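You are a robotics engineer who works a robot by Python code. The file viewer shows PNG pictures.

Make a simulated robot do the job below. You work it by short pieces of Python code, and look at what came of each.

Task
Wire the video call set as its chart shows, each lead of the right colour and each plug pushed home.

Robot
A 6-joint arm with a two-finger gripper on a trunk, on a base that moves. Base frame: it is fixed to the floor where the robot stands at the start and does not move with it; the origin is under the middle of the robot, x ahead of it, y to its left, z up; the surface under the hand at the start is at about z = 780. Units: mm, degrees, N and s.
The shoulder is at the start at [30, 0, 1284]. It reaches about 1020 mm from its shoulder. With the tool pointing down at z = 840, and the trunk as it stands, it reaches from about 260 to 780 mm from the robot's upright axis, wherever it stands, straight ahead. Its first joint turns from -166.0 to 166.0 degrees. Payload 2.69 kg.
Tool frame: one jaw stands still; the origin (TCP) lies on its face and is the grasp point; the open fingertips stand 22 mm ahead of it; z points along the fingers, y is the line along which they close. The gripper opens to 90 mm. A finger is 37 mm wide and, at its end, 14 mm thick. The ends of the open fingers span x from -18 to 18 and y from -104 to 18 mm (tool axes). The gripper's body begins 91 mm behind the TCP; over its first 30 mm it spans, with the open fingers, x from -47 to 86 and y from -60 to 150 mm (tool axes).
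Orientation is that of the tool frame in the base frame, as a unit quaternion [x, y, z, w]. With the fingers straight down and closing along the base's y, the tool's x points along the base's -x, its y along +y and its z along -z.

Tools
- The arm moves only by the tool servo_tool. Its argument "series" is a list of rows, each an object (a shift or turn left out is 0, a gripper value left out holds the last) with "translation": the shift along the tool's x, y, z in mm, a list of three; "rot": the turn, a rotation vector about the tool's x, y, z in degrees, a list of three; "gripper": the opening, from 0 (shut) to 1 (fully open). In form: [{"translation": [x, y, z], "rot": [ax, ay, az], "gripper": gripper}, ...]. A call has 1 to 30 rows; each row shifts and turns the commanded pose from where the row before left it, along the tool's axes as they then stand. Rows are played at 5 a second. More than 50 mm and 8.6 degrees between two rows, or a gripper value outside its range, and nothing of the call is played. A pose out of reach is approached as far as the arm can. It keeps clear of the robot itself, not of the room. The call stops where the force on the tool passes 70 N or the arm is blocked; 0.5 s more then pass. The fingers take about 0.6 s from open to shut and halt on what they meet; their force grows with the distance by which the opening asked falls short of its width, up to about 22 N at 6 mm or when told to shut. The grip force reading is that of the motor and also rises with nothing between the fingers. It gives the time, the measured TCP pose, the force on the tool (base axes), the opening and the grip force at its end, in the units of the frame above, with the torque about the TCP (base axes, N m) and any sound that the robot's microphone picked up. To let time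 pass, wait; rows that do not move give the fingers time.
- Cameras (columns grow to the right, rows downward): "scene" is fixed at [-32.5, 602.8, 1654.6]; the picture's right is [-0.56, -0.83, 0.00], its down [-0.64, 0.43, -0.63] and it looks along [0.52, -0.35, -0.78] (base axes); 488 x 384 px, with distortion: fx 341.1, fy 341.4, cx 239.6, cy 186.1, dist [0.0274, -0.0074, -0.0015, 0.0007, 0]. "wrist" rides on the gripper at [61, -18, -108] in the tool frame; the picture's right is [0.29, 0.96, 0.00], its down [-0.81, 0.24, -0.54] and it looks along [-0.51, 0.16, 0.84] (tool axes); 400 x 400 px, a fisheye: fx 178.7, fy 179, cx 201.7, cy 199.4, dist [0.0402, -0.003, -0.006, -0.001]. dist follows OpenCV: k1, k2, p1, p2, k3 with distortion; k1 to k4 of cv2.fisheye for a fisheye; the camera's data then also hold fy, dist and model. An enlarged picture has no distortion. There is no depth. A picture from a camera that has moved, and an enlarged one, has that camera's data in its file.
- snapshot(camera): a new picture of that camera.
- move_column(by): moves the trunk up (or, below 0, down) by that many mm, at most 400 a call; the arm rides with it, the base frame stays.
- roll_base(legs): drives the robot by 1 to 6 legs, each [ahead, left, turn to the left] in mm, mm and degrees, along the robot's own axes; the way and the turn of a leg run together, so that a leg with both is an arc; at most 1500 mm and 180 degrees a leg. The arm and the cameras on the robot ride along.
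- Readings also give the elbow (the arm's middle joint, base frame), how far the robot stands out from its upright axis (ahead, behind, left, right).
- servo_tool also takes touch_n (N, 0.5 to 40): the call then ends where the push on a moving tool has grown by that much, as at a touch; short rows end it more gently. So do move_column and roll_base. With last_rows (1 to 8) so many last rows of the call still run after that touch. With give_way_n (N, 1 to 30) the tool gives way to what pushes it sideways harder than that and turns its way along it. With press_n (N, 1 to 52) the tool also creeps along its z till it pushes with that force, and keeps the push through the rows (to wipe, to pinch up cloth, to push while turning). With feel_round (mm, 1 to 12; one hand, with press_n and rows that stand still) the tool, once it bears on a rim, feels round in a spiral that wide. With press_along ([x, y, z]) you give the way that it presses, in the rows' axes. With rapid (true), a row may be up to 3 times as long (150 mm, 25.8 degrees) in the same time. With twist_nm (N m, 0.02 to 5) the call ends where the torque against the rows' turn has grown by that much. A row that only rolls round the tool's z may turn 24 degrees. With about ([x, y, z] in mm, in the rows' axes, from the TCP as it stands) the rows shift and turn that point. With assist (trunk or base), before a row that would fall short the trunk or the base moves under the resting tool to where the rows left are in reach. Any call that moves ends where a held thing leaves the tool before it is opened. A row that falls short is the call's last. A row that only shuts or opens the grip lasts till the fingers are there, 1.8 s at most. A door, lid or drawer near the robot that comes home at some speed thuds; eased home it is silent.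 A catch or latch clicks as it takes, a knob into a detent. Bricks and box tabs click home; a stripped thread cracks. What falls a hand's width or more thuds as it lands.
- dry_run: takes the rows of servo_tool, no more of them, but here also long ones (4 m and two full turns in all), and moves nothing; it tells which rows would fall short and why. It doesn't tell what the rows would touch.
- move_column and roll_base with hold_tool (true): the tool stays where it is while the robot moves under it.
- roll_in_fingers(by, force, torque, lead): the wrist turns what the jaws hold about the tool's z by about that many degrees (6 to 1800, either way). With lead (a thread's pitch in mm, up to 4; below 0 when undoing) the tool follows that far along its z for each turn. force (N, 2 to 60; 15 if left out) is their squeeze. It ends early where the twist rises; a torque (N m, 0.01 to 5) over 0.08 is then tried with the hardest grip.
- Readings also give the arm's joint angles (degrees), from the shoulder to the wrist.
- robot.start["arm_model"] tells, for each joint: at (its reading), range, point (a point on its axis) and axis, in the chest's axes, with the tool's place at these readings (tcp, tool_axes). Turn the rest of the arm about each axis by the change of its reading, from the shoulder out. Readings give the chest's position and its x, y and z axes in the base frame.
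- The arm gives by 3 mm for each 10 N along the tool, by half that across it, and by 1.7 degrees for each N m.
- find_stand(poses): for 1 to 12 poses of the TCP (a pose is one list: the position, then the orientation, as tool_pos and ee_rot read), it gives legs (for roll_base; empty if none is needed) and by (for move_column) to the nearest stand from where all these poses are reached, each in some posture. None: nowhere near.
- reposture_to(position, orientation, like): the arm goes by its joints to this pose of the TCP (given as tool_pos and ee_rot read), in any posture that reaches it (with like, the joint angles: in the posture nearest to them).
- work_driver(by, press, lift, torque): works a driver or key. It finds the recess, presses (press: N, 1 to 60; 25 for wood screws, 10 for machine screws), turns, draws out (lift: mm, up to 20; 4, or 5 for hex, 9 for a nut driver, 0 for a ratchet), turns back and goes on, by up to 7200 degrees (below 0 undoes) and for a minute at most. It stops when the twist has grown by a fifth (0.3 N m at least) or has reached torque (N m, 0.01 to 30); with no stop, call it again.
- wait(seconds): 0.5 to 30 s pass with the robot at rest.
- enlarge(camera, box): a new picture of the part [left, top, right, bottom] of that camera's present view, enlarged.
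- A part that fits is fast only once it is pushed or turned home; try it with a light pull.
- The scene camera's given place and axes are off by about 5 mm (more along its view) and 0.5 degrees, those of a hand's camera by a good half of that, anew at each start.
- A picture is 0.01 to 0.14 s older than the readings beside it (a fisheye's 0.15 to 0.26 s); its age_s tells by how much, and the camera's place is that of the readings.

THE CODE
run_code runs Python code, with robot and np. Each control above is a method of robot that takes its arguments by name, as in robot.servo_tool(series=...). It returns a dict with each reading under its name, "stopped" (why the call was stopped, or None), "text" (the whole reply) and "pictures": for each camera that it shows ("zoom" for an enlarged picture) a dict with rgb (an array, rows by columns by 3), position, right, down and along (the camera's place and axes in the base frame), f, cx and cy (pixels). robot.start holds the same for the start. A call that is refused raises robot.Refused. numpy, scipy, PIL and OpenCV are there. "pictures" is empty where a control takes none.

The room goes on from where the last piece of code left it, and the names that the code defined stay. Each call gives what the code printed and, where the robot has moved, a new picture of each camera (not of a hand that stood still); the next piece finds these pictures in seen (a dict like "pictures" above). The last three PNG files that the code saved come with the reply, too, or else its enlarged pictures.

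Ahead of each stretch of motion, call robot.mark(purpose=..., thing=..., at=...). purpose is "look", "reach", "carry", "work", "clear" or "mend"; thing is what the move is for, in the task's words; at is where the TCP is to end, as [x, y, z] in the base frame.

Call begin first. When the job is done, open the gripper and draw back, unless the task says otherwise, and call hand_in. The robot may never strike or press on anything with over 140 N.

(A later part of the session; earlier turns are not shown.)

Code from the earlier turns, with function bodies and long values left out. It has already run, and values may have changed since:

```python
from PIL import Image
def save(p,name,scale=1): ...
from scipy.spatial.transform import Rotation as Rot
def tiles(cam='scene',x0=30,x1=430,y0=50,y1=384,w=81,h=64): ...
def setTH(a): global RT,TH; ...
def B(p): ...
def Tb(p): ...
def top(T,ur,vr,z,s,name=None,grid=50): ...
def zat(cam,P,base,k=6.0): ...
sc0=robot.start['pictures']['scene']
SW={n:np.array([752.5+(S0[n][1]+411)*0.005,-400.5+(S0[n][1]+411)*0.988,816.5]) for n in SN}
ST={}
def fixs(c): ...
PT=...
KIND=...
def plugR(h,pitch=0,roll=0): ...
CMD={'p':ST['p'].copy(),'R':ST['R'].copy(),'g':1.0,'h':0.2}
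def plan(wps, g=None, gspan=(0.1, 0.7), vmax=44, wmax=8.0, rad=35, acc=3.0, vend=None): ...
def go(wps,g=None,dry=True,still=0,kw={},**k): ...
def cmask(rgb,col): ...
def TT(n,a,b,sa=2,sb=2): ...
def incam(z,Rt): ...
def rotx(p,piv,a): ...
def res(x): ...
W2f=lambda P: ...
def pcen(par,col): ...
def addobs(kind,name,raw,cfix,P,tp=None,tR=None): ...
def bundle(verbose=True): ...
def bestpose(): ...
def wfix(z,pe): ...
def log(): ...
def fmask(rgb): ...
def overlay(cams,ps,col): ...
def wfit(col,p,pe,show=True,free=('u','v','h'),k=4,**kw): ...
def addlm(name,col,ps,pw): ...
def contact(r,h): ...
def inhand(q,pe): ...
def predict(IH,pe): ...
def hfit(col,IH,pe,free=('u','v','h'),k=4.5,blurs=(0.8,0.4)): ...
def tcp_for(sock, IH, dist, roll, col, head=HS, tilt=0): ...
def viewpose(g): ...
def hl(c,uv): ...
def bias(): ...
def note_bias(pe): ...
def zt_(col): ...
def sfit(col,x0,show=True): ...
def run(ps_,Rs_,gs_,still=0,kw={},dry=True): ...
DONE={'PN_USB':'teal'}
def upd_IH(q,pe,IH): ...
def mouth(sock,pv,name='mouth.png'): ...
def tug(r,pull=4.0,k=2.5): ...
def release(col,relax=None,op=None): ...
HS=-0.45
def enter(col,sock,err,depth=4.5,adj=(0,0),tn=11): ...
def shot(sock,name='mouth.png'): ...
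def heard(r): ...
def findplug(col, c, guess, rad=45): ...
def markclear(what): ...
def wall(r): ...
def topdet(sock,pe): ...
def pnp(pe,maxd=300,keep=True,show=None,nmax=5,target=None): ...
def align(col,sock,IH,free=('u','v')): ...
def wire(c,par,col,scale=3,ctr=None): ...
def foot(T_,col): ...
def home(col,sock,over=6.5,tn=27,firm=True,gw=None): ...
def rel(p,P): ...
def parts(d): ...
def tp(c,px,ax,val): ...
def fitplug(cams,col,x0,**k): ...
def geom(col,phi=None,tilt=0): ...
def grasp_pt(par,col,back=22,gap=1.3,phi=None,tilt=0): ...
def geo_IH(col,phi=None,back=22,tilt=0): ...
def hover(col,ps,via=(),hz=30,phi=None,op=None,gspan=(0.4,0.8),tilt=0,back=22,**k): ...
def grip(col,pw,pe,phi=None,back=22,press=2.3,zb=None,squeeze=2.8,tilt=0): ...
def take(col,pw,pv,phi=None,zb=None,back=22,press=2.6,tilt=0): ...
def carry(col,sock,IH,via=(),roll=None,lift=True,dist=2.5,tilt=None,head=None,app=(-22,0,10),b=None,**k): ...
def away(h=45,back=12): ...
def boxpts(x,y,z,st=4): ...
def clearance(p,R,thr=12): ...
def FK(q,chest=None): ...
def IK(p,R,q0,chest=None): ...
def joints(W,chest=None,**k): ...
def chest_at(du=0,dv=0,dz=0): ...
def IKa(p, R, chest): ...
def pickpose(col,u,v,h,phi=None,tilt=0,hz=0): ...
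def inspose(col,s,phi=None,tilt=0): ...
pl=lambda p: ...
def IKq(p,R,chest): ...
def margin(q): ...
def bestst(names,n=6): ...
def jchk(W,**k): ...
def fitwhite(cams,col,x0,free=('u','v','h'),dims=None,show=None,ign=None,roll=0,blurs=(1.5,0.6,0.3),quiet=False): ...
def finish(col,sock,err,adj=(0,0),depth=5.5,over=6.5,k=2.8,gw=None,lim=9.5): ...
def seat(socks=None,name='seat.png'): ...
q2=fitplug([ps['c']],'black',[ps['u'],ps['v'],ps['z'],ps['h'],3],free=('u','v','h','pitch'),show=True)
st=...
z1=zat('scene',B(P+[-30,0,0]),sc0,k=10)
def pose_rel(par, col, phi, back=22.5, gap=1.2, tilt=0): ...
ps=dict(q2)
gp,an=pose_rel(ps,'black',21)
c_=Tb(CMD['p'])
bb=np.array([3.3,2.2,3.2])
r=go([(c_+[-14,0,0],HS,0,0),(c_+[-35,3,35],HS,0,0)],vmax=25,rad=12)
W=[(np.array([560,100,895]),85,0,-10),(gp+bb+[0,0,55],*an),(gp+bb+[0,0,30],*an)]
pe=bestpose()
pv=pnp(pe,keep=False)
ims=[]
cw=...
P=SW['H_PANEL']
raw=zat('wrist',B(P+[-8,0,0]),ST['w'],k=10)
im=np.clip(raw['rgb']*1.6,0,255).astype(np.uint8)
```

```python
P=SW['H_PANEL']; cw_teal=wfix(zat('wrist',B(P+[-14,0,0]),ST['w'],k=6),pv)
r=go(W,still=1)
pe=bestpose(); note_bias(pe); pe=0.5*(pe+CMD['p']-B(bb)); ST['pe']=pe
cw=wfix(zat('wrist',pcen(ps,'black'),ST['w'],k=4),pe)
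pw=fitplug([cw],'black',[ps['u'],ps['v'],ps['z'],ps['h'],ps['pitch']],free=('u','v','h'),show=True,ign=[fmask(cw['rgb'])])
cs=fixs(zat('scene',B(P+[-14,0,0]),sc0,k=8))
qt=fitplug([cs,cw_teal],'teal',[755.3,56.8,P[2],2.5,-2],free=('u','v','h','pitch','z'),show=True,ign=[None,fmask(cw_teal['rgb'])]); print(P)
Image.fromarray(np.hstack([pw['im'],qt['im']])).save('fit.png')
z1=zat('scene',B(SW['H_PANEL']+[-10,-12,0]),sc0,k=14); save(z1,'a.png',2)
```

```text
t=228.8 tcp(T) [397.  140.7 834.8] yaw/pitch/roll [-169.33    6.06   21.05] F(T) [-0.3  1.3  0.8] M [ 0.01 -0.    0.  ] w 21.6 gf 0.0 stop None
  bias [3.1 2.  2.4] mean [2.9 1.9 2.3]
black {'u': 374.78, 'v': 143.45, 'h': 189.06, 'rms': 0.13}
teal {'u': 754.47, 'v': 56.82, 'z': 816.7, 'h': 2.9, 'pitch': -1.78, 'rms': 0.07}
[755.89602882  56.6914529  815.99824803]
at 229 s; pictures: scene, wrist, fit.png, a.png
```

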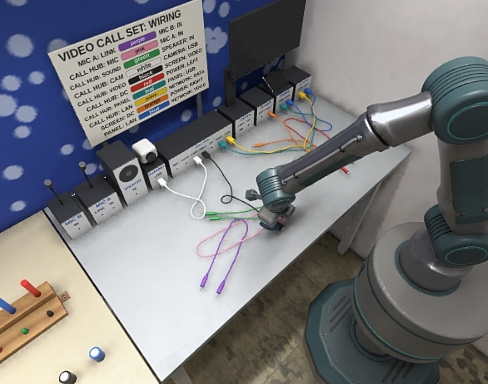

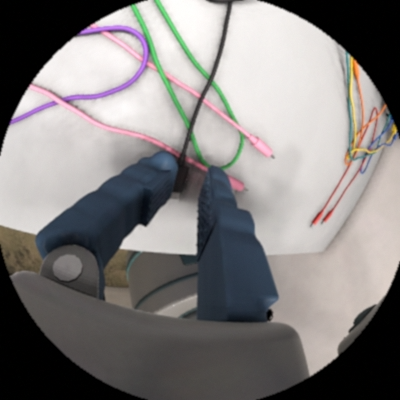

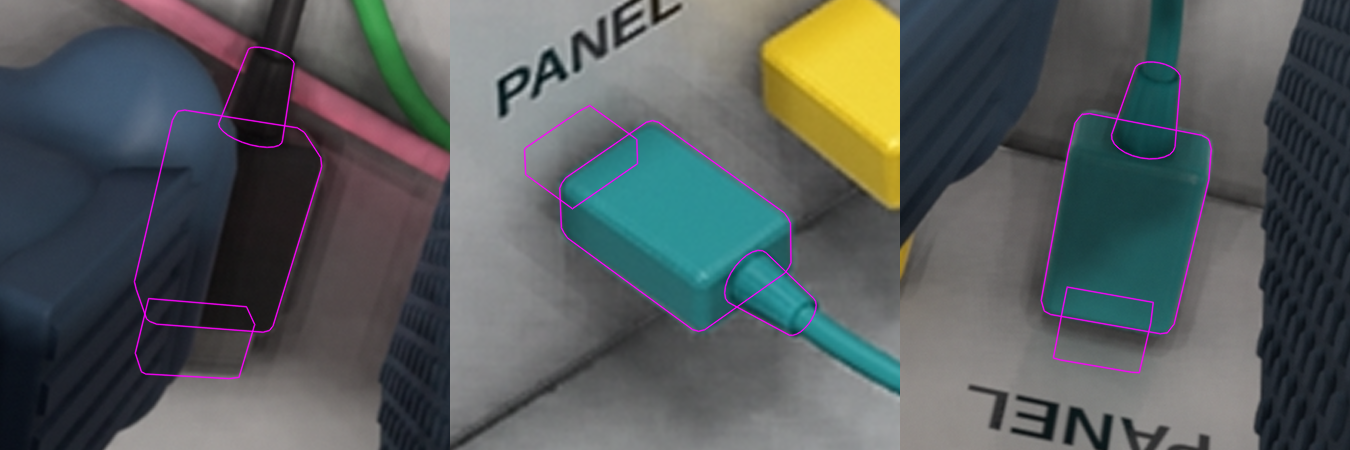

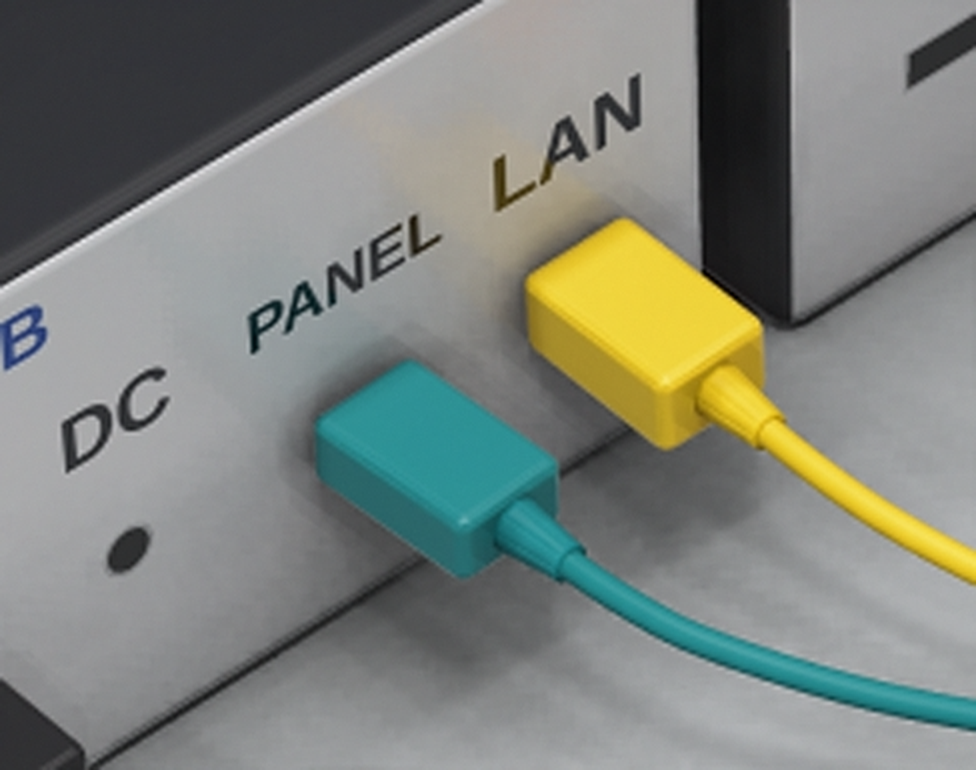

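```python
pw['h']=189.6
gp,an=pose_rel(pw,'black',21,back=22.7); T_=Tb(CMD['p'])+gp-Tb(pe); T_[2]=gp[2]+3.2+0.6
ps_,Rs_,gs_,Q=plan([(T_+[0,0,14],*an),(T_+[0,0,0.8],*an)],vmax=13,acc=2,rad=8)
ps_+=[B(T_+[0,0,-0.8]),B(T_+[0,0,-2.4])]; Rs_+=[Rs_[-1]]*2; gs_+=[None,(16.7+2.2)/90]
r=run(ps_,Rs_,gs_,still=2); CMD.update(h=an[0],tilt=an[1],roll=an[2]); contact(r,pw['h'])
pe=bestpose(); log()
cw=wfix(zat('wrist',pcen(pw,'black'),ST['w'],k=4),pe)
q=fitplug([cw],'black',[pw['u'],pw['v'],pw['z'],pw['h'],pw['pitch']],free=('u','v','h'),show=True,ign=[fmask(cw['rgb'])]); save({'rgb':np.clip(q['im']*1.4,0,255).astype(np.uint8)},'fit.png',1.5)
print('in tool',(ST['R'].T@(B([q['u'],q['v'],q['z']])-pe)).round(1))
z1=zat('scene',pcen(pw,'black'),sc0,k=8); save(z1,'a.png',1.6)
```

```text
t=230.4 tcp(T) [396.6 142.  806. ] yaw/pitch/roll [-170.19    5.84   21.18] F(T) [-1.7  0.4  4. ] M [0.08 0.13 0.02] w 18.5 gf 0.1 stop None
  F fwd/left/up [ 0.9 -0.3  2.9] contact fwd 32.6 left -32.5
  cmd [399.8 143.1 804.8] read [396.6 142.  806. ] cam [396.1 142.  803.5]
black {'u': 374.29, 'v': 144.77, 'h': 187.75, 'rms': 0.23}
in tool [-23.  -11.6  12. ]
at 230 s; pictures: scene, wrist, fit.png, a.png
```

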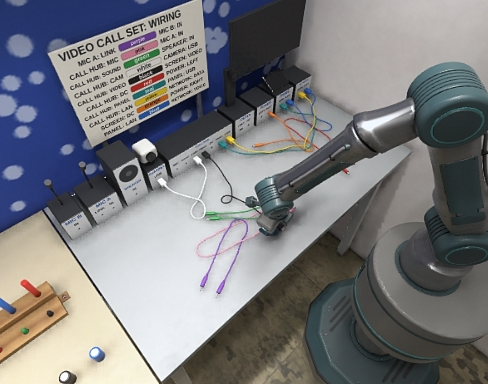

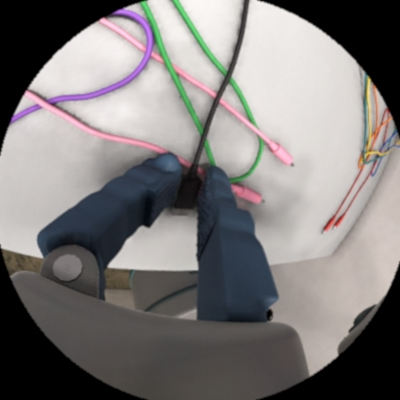

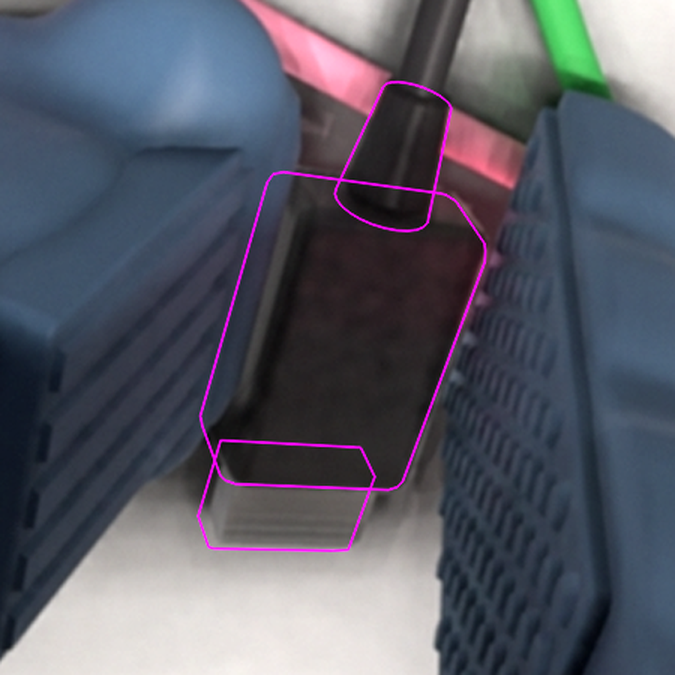

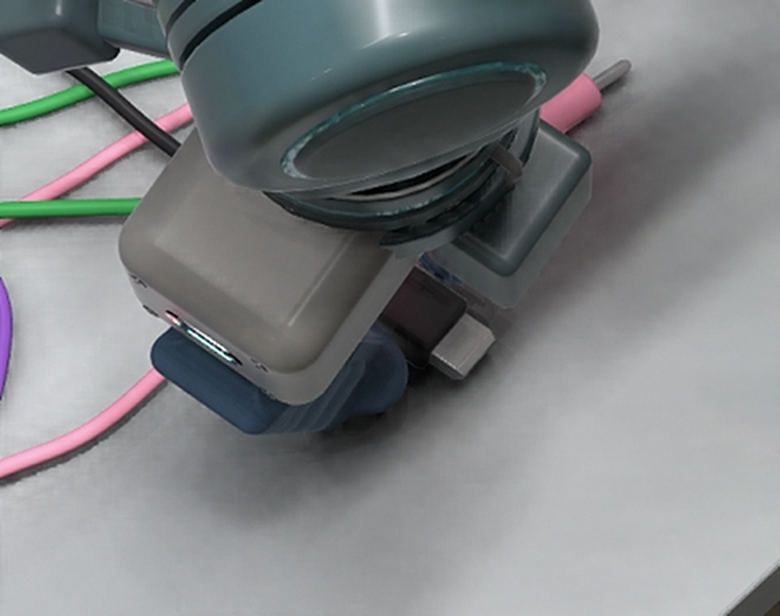

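```python
box_view=dict(c=fixs(z1),p=pe.copy(),R=ST['R'].copy())
r=run([CMD['p']+[0,0,-0.7]],[CMD['R']],[(16.7-2.8)/90],still=2,dry=False)
pe=bestpose(); IH=geo_IH('black',21,22.7,0); print(IH[0].round(1))
q=hfit('black',IH,pe,free=('u','v')); IH=upd_IH(q,pe,IH); print(IH[0].round(2))
Image.fromarray(np.hstack([np.array(Image.fromarray(np.clip(q['im']*1.4,0,255).astype(np.uint8)).resize((760,760))),wire(q['c'],q,'black')])).save('fit.png')
```

```text
t=231.4 tcp(T) [396.  141.5 804.1] yaw/pitch/roll [-170.19    5.37   21.08] F(T) [-1.4 -0.6  3.8] M [-0.07  0.1   0.01] w 16.5 gf 9.7 stop None
[-22.7  -9.4  12. ]
black {'u': 373.83, 'v': 142.37, 'rms': 0.18}
  predicted {'u': 373.95, 'v': 141.96, 'z': 786.81, 'h': -170.19, 'pitch': 5.37, 'roll': 0.38}
[-22.75  -9.81  11.84]
at 231 s; pictures: scene, wrist, fit.png
```

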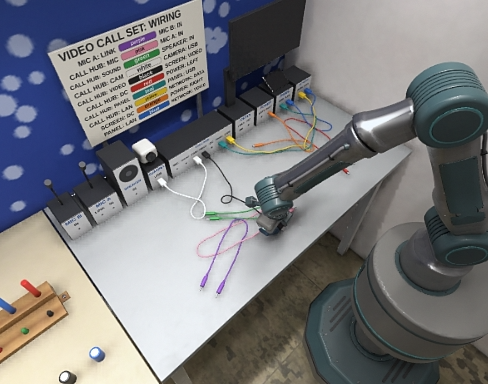

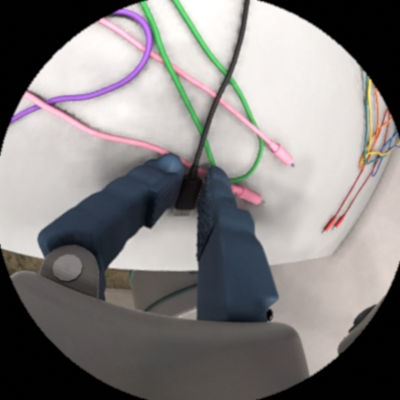

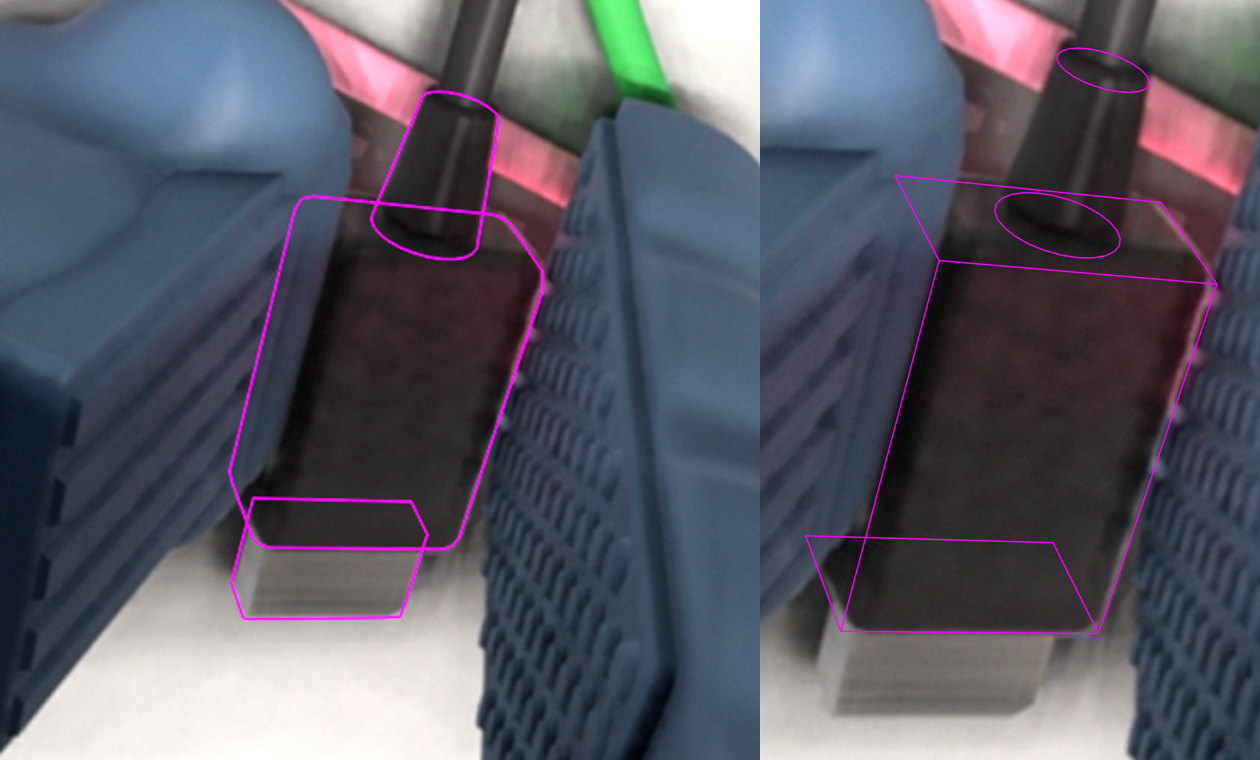

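```python
pre=tcp_for('S_VIDEO',IH,3,-21,'black'); robot.mark(purpose='carry',thing='black plug to SCREEN VIDEO',at=[float(x) for x in B(pre)])
via=[(np.array([430,135,880]),160,-4,-21),(np.array([560,50,910]),70,0,-21),(np.array([660,-25,875]),10,0,-21)]
jchk([(Tb(CMD['p'])+[0,0,22],CMD['h'],CMD['tilt'],CMD['roll'])]+via+[(pre+[-18,0,10],HS,0,-21),(pre+[3,0,1],HS,0,-21)],rad=45,wmax=8.4)
r=carry('black','S_VIDEO',IH,via=via,roll=-21,tilt=0,b=(2.6,1.7,1.5),dist=3,app=(-20,0,10),wmax=8.4)
err,q=align('black','S_VIDEO',IH)
```

```text
rows 26 min [ -41.   21.   62.  -28.   49. -127.] max [  4.  51. 119.  22.  85. -12.] step [3. 4. 5. 3. 5. 6.]
t=237.9 tcp(T) [719.  -39.1 832.2] yaw/pitch/roll [-0.14 -0.07 20.9 ] F(T) [-0.5 -0.3 -0.6] M [ 0.    0.01 -0.02] w 17.0 gf 10.6 stop None
  bias [ 2.3 -0.2  1.3] mean [2.8 1.4 2.1]
  pnp ['H_DC', 'S_VIDEO'] shift [ 0.97 -0.31  0.52] rot [ 0.02 -0.04 -0.06] cost 1.9
black {'u': 743.24, 'v': -44.26, 'rms': 0.09}
  predicted {'u': 743.36, 'v': -44.07, 'z': 816.83, 'h': -0.14, 'pitch': -0.07, 'roll': 0.2}
  socket - nose [ 1.66 -1.51 -0.85]
at 238 s; pictures: scene, wrist, align.png
```

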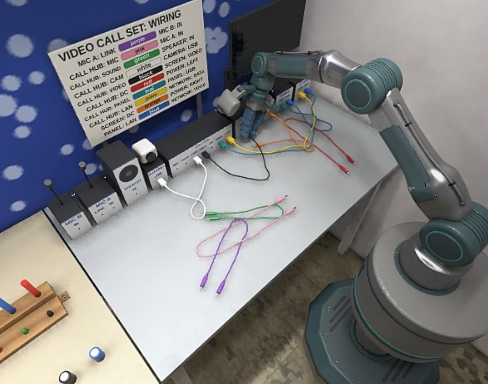

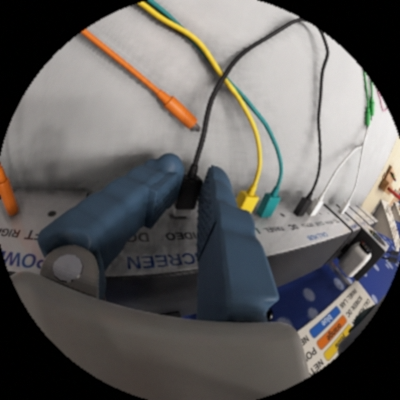

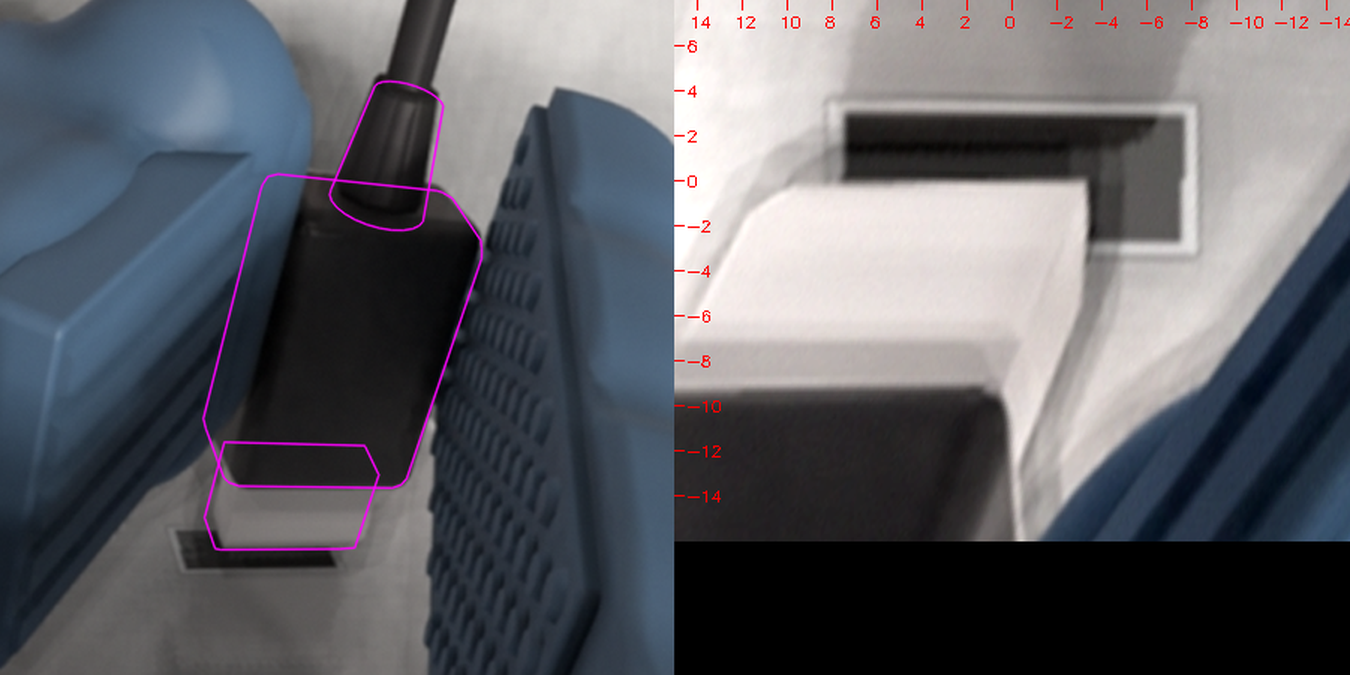

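```python
ok=finish('black','S_VIDEO',err,adj=(-0.9,-0.2),k=2.65)
```

```text
t=239.6 tcp(T) [724.9 -42.2 831.8] yaw/pitch/roll [-0.07  0.27 20.82] F(T) [-6.7  2.3  0.1] M [0.02 0.05 0.  ] w 17.0 gf 10.7 stop None
  F [-5.6  0.7  0.6]
t=241.4 tcp(T) [730.9 -40.7 831.1] yaw/pitch/roll [-0.07  0.84 21.11] F(T) [-18.6   0.8   4.3] M [0.06 0.28 0.03] w 16.1 gf 22.0 stop None heard: snap
  F [-18.4   0.8   3.4]
t=242.5 tcp(T) [730.4 -40.6 830.6] yaw/pitch/roll [-0.17 -0.31 21.02] F(T) [4.7 1.5 2.9] M [-0.   -0.07  0.09] w 16.1 gf 21.9 stop None
  pull [3.9 1.4 2. ] back 8.7
  cmd [731.3 -41.3 831.2] read [730.4 -40.6 830.6] cam [731.4 -41.3 830. ]
at 243 s; pictures: scene, wrist, mouth.png
```

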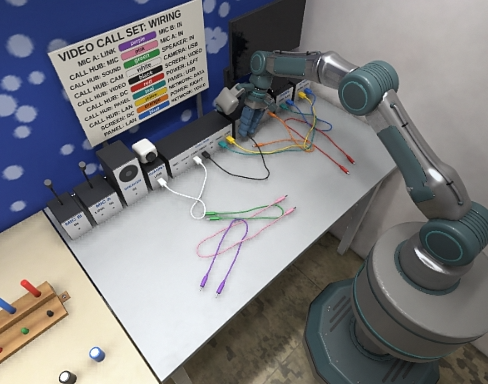

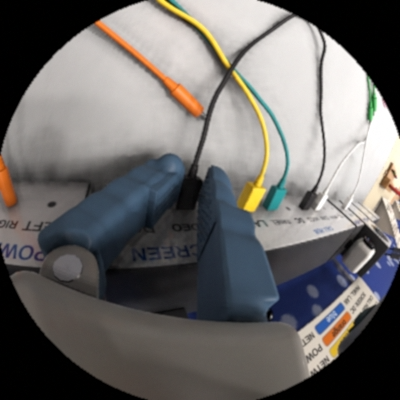

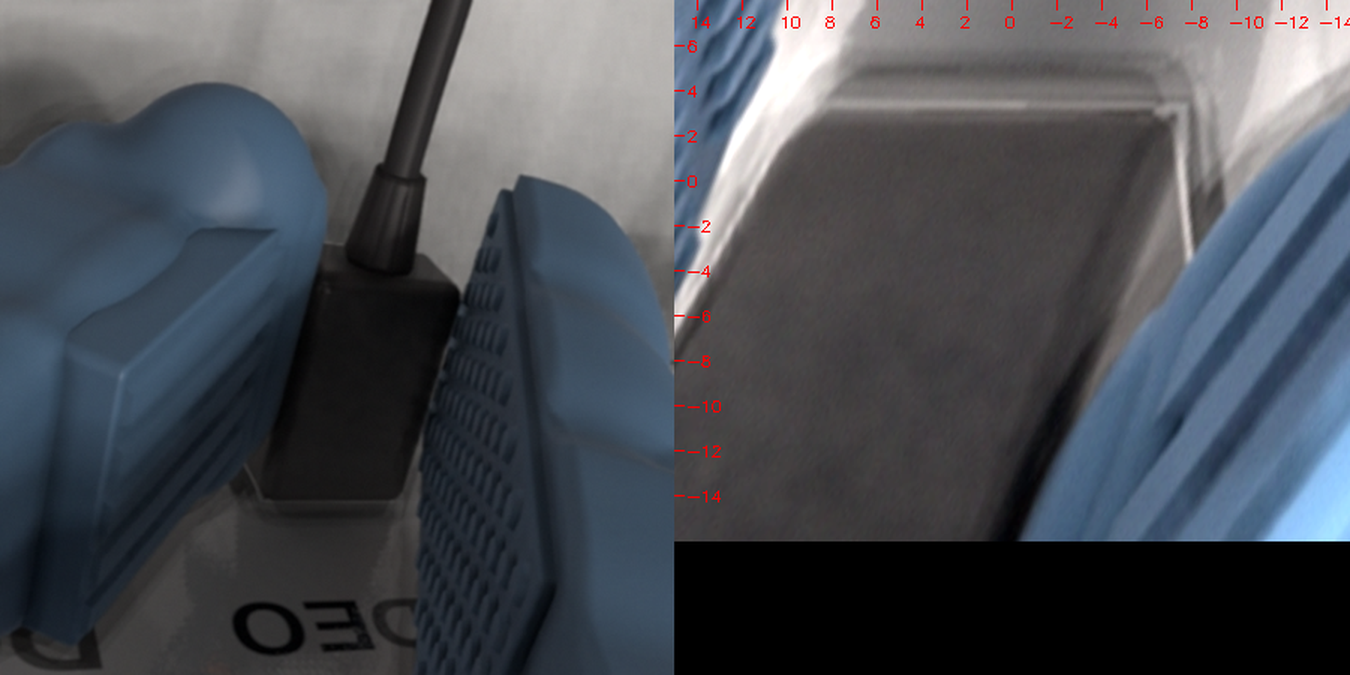

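```python
DONE['S_VIDEO']='black'
c_=Tb(CMD['p']); r=run([B(c_+[2.6,0.2,0.6]),B(c_+[5.2,0.2,1.0])],[CMD['R']]*2,[None]*2,still=2,dry=False); print(Tb(r['mean force']).round(1))
shot('S_VIDEO')
T3=tiles('scene',200,370,100,200); top([fixs(t) for t in T3],(500,780),(-260,140),784,3,'top.png');
pe=bestpose(); pv=pnp(pe,keep=False); cw=wfix(zat('wrist',B([668,-62,787]),ST['w'],k=4),pv)
ps=fitplug([cw],'orange',[679,-48,zt_('orange'),56],show=True); save({'rgb':ps['im']},'fit.png',1.2)
```

```text
t=243.4 tcp(T) [730.6 -40.5 830.9] yaw/pitch/roll [-0.38  0.43 21.07] F(T) [-7.5  0.4  3. ] M [ 0.07  0.11 -0.01] w 16.1 gf 21.5 stop None
[-7.1  0.3  2.3]
  cmd [736.5 -41.1 832.2] read [730.6 -40.5 830.9] cam [732.2 -41.7 829.4]
  pnp ['P_LEFT', 'H_DC'] shift [-0.49 -0.37  0.3 ] rot [ 0.02  0.01 -0.03] cost 0.7
orange {'u': 681.29, 'v': -43.96, 'h': 60.22, 'rms': 0.04}
at 243 s; pictures: scene, wrist, mouth.png, top.png, fit.png
```

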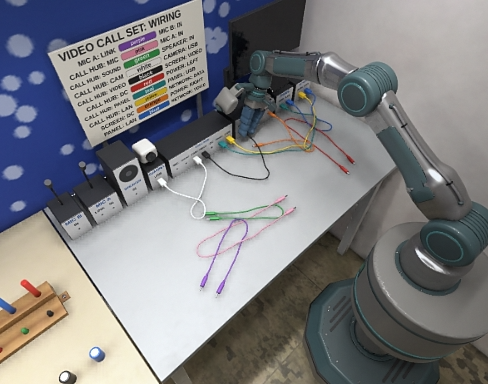

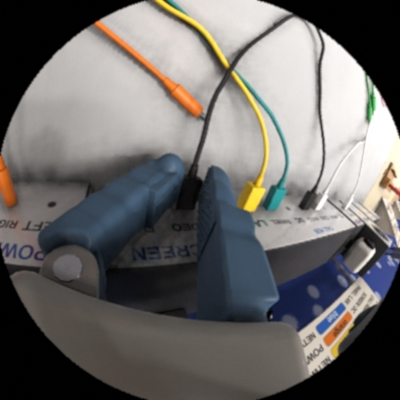

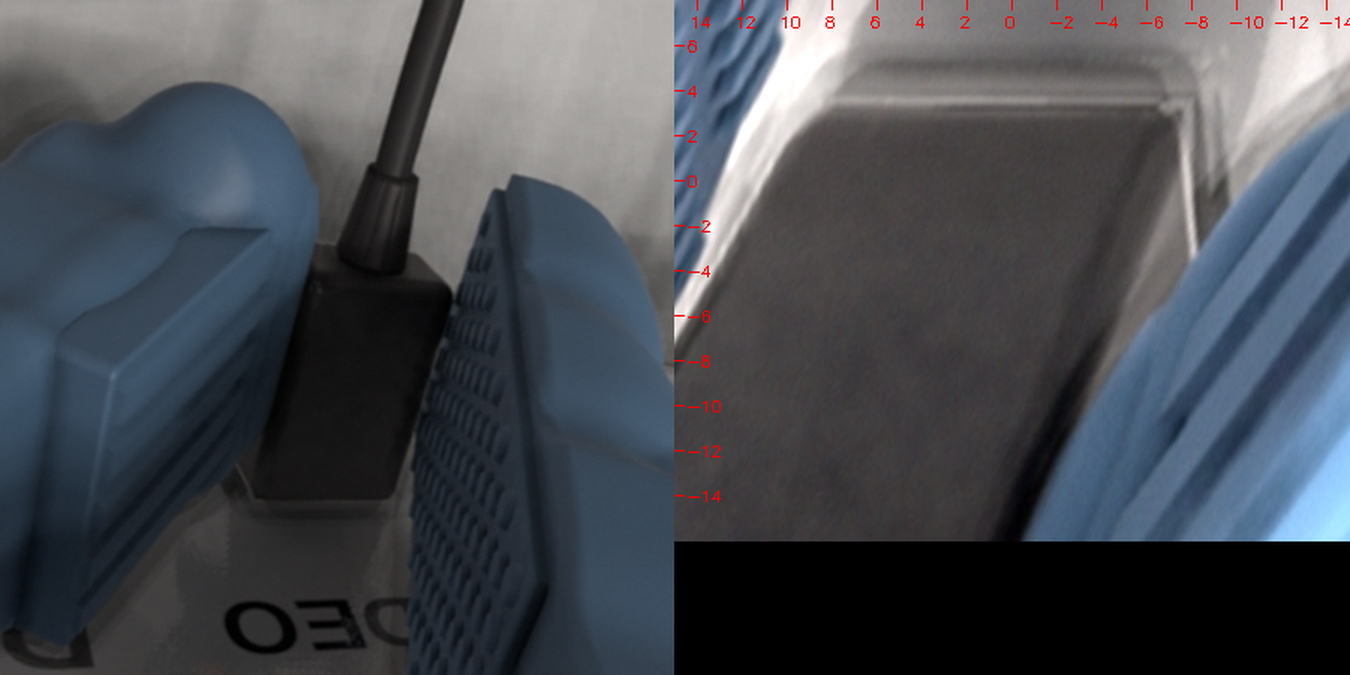

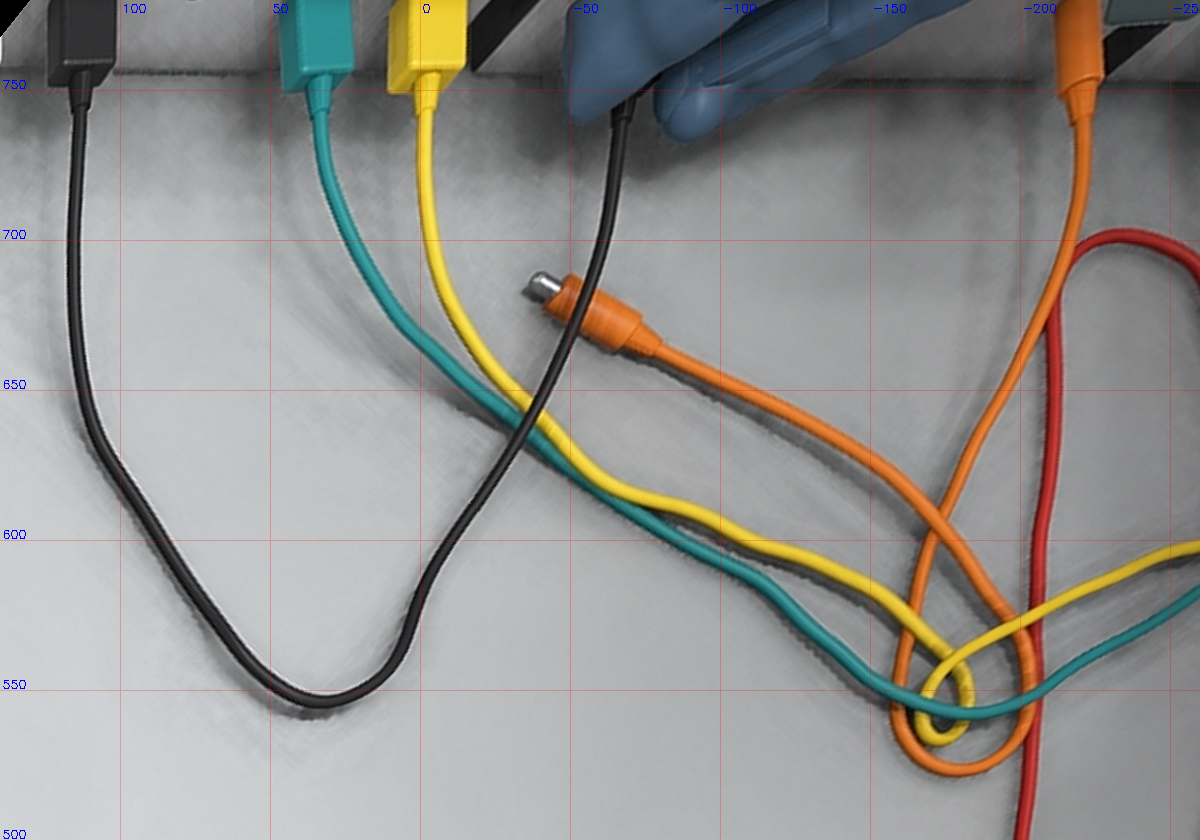

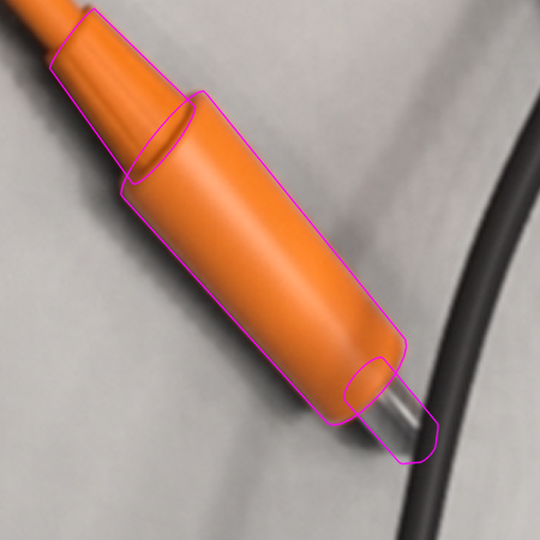

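```python
sh=SW['S_VIDEO']+np.array([2.5,0,0]); c_=Tb(CMD['p']); R0_=CMD['R'].copy()
def about(c_,R0_,piv,pitch):
    M=Rot.from_euler('y',pitch,degrees=True).as_matrix(); return piv+M@(c_-piv), RT@M@RT.T@R0_
p1,R1=about(c_,R0_,sh+[3,0,1],3.5); print((p1-c_).round(1),clearance(p1-[5,0,1.5],R1,25),clearance(c_-[5,0,1.5],R0_,25))
z1=zat('scene',B([780,-110,1020]),sc0,k=4); save(z1,'a.png',2)
```

```text
[1.  0.  1.4] [('fixed', 'row', 5.6), ('body', 'row', 23.0), ('wrist', 'monitor', -9.4)] [('fixed', 'row', 8.8), ('body', 'row', 23.4), ('wrist', 'monitor', 8.6)]
at 243 s; pictures: a.png
```

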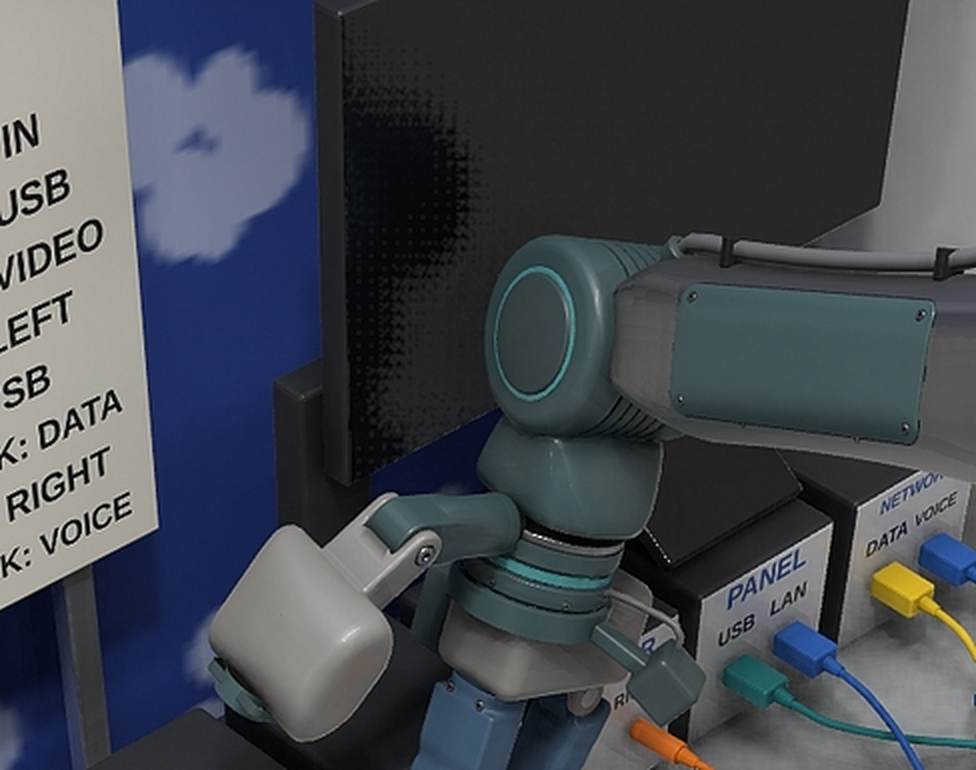

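```python
robot.mark(purpose='work',thing='level black plug in SCREEN VIDEO',at=[float(x) for x in B(p1)])
ps_=[];Rs_=[]
for t_ in (0.33,0.67,1.0):
    p_,R_=about(c_,R0_,sh+[3,0,1],3.5*t_); ps_.append(B(p_+[3.2*t_,0,0.3*t_])); Rs_.append(R_)
r=run(ps_,Rs_,[None]*3,still=2,dry=False,kw=dict(touch_n=22)); print(Tb(r['mean force']).round(1))
e=Rot.from_matrix(RT.T@CMD['R']@np.diag([-1,1,-1.])).as_euler('ZXY',degrees=True); CMD.update(h=e[0],roll=-e[1],tilt=-e[2]); print(e)
shot('S_VIDEO')
```

```text
t=244.6 tcp(T) [732.2 -40.8 832.7] yaw/pitch/roll [ 0.09  4.2  21.03] F(T) [-14.8   1.2   3.1] M [0.04 0.24 0.01] w 16.1 gf 21.8 stop None
[-15.    1.6   1.8]
[-1.79131614 20.93152128  3.74751675]
  cmd [740.7 -41.1 833.9] read [732.2 -40.8 832.7] cam [732.5 -40.9 832.5]
at 245 s; pictures: scene, wrist, mouth.png
```

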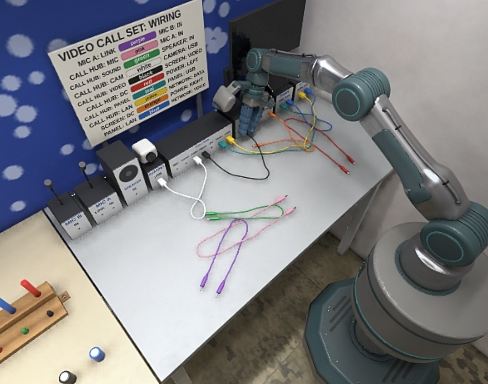

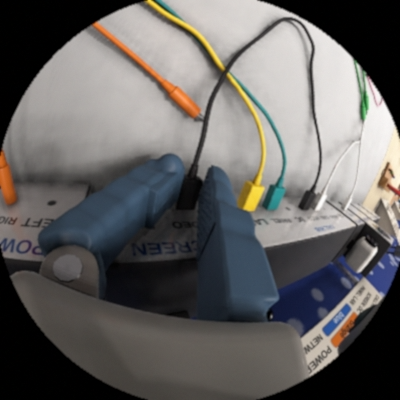

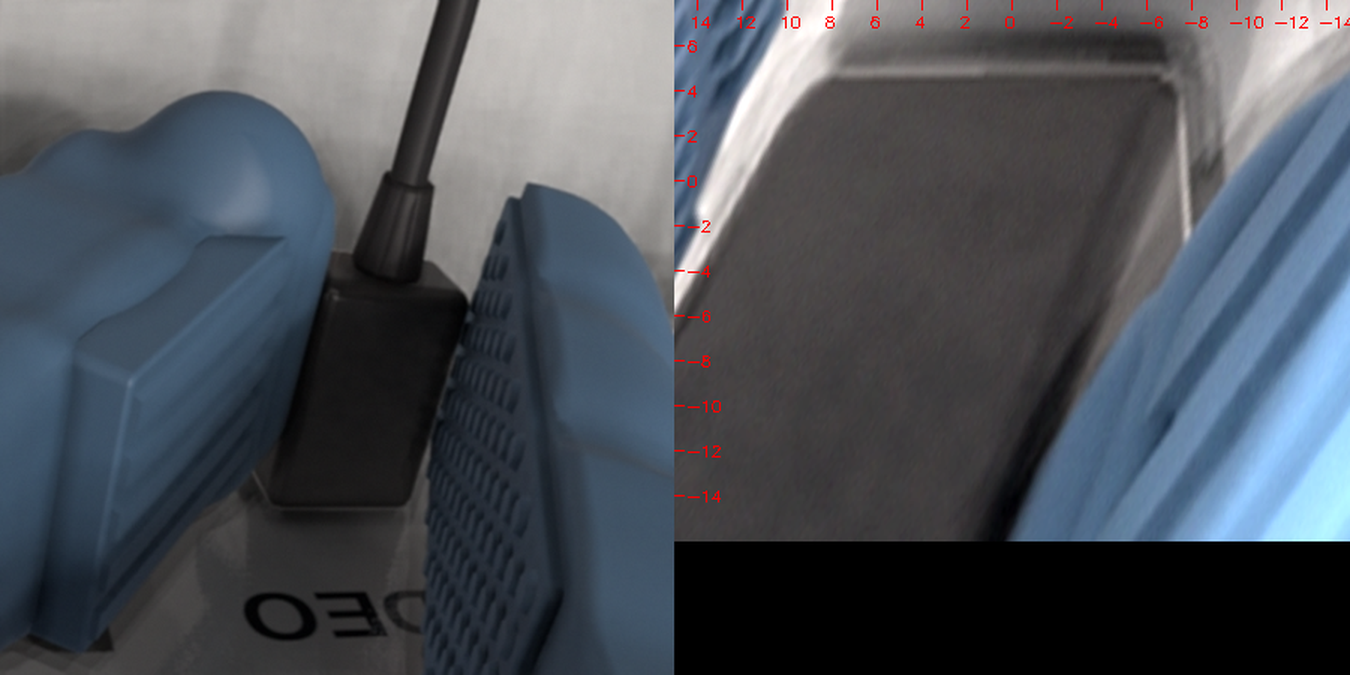

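```python
markclear('black plug'); c_=Tb(CMD['p']); r=run([B(c_+[-3.5,0.2,0]),B(c_+[-5.5,0.6,0.2])],[CMD['R']]*2,[None,22.2/90],still=1,dry=False)
TW=dict(phi=25.5,tilt=0,back=24)
gp=grasp_pt(ps,'orange',**TW); robot.mark(purpose='reach',thing='second orange plug',at=[float(x) for x in B(gp)])
bb=np.array([2.4,0.3,1.4]); eh=np.array([np.cos(np.radians(ps['h'])),np.sin(np.radians(ps['h'])),0])
W=away(32,16)+[(gp+bb-eh*14+[0,0,52],ps['h']-6,0,-25.5),(gp+bb-eh*12+[0,0,30],ps['h'],0,-25.5)]
jchk(W)
r=go(W,g=13.8/90,gspan=(0.5,0.9),still=1)
pe=bestpose(); note_bias(pe); pe=0.5*(pe+CMD['p']-B(bb)); pv=pnp(pe,nmax=3,keep=False)
pw=wfit('orange',ps,pv); save({'rgb':pw['im']},'fit.png',1.5); print((Tb(CMD['p'])-Tb(pv)).round(1))
z1=zat('scene',B([690,-55,800]),sc0,k=7); save(z1,'a.png',1.8)
```

```text
t=245.5 tcp(T) [732.7 -40.7 832.9] yaw/pitch/roll [-0.41  3.48 20.94] F(T) [0.8 2.1 0.8] M [ 0.05 -0.04  0.02] w 22.4 gf 0.0 stop None
rows 12 min [  4.  53.  50.  11.  79. -65.] max [ 6. 58. 54. 21. 96. -8.] step [1. 3. 3. 2. 2. 7.]
   1 [735. -44. 844.  -2.  -4. -21.] [('wrist', 'monitor', -8.6)]
   2 [722. -50. 861.  -1.  -4. -21.] [('wrist', 'monitor', 3.5)]
   3 [713. -54. 863.   6.  -3. -22.] [('wrist', 'monitor', -2.3)]
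   4 [706. -58. 861.  13.  -3. -22.] [('wrist', 'monitor', -11.6)]
   5 [698. -61. 860.  20.  -2. -23.] [('wrist', 'monitor', -11.9)]
   6 [691. -64. 859.  27.  -2. -23.] [('wrist', 'monitor', -12.3)]
   7 [684. -67. 857.  35.  -1. -24.] [('wrist', 'monitor', -12.4)]
   8 [677. -71. 856.  42.  -1. -24.] [('wrist', 'monitor', -12.4)]
   9 [670. -74. 855.  49.  -0. -25.] [('wrist', 'monitor', -12.4)]
   10 [665. -76. 849.  55.  -0. -25.] [('wrist', 'monitor', -12.4)]
   11 [665. -75. 837.  59.   0. -26.] [('wrist', 'monitor', -12.2)]
   12 [665. -74. 832.  60.   0. -26.] [('wrist', 'monitor', -12.4)]
t=248.3 tcp(T) [663.2 -76.1 831.8] yaw/pitch/roll [60.34 -0.09 25.61] F(T) [-0.4  0.7 -0.5] M [ 0.    0.01 -0.02] w 12.9 gf 0.2 stop None
  bias [1.6 1.3 0.9] mean [2.4 1.2 1.5]
  pnp ['P_LEFT'] shift [ 0.57 -1.39  0.19] rot [-0.04 -0.02 -0.02] cost 2.5
Traceback (most recent call last):
  File "code141", line 9, in <module>
    pw=wfit('orange',ps,pv); save({'rgb':pw['im']},'fit.png',1.5); print((Tb(CMD['p'])-Tb(pv)).round(1))
  File "code30", line 64, in wfit
    q=fitplug([c],col,[p['u'],p['v'],p['z'],p['h']],show=show,free=free,ign=[fmask(c['rgb'])],**kw); q['raw']=raw; q['c']=c; return q
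  File "code102", line 28, in fitplug
    def fitplug(cams,col,x0,**k): return (fitwhite if col=='white' else fitplug0)(cams,col,x0,**k)
                                         ~~~~~~~~~~~~~~~~~~~~~~~~~~~~~~~~~~~~~~~~^^^^^^^^^^^^^^^^^
  File "code30", line 29, in fitplug
    lv=np.percentile(mv[s0<0],70); M=np.clip((M/lv-0.25)/0.5,0,1)
IndexError: index -1 is out of bounds for axis 0 with size 0
at 248 s; pictures: scene, wrist, 943_zoom.png, 944_zoom.png, 945_zoom.png
```

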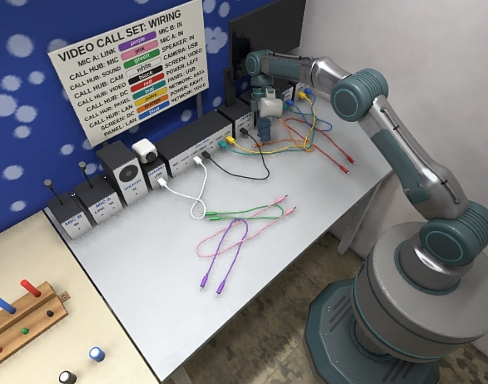

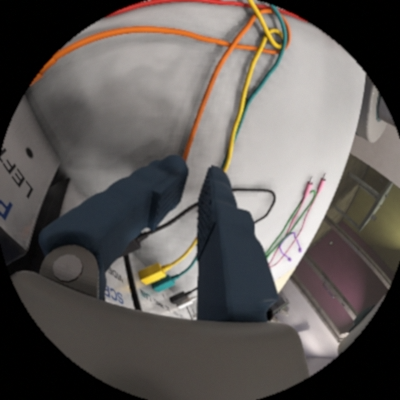

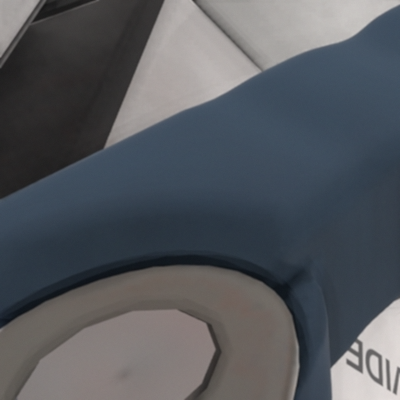

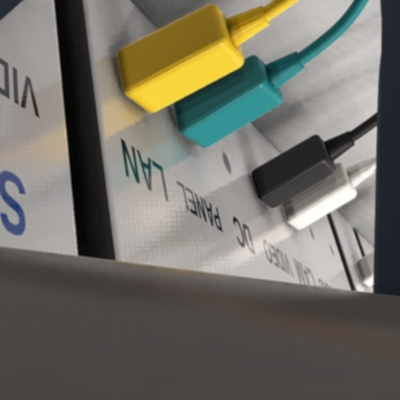

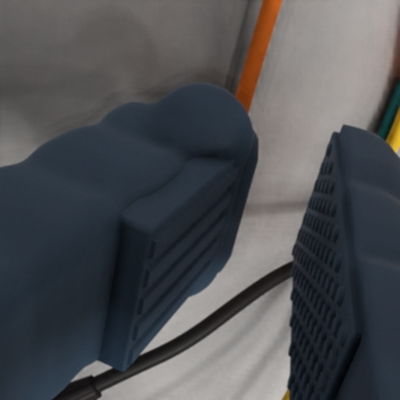

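```python
z1=zat('scene',B([690,-55,800]),sc0,k=7); z2=zat('scene',B([780,-130,1040]),sc0,k=5); save(z1,'a.png',1.8); save(z2,'b.png',2)
_,_,pts=FK(ST['r']['joint angles']); print('wrist centre',Tb(pts[5]).round(0),ST['r']['joint angles'])
print(Tb(CMD['p']).round(1),Tb(pe).round(1),Tb(pv).round(1))
w=wfix(ST['w'],pv); raw=zat('wrist',B([650,-95,786]),ST['w'],k=3); c=wfix(raw,pv); im1=top([c],(610,700),(-130,-30),784,6,grid=10)
im2=top([fixs(z1)],(610,700),(-130,-30),784,6,grid=10); Image.fromarray(np.hstack([im1,im2])).save('top.png')
```

```text
wrist centre [ 747. -125. 1048.] [4.3, 56.3, 0.0, 52.3, 10.9, 94.4, -65.7]
[665.1 -74.5 831.8] [663.1 -75.3 830.7] [663.7 -76.7 830.8]
at 248 s; pictures: a.png, b.png, top.png
```

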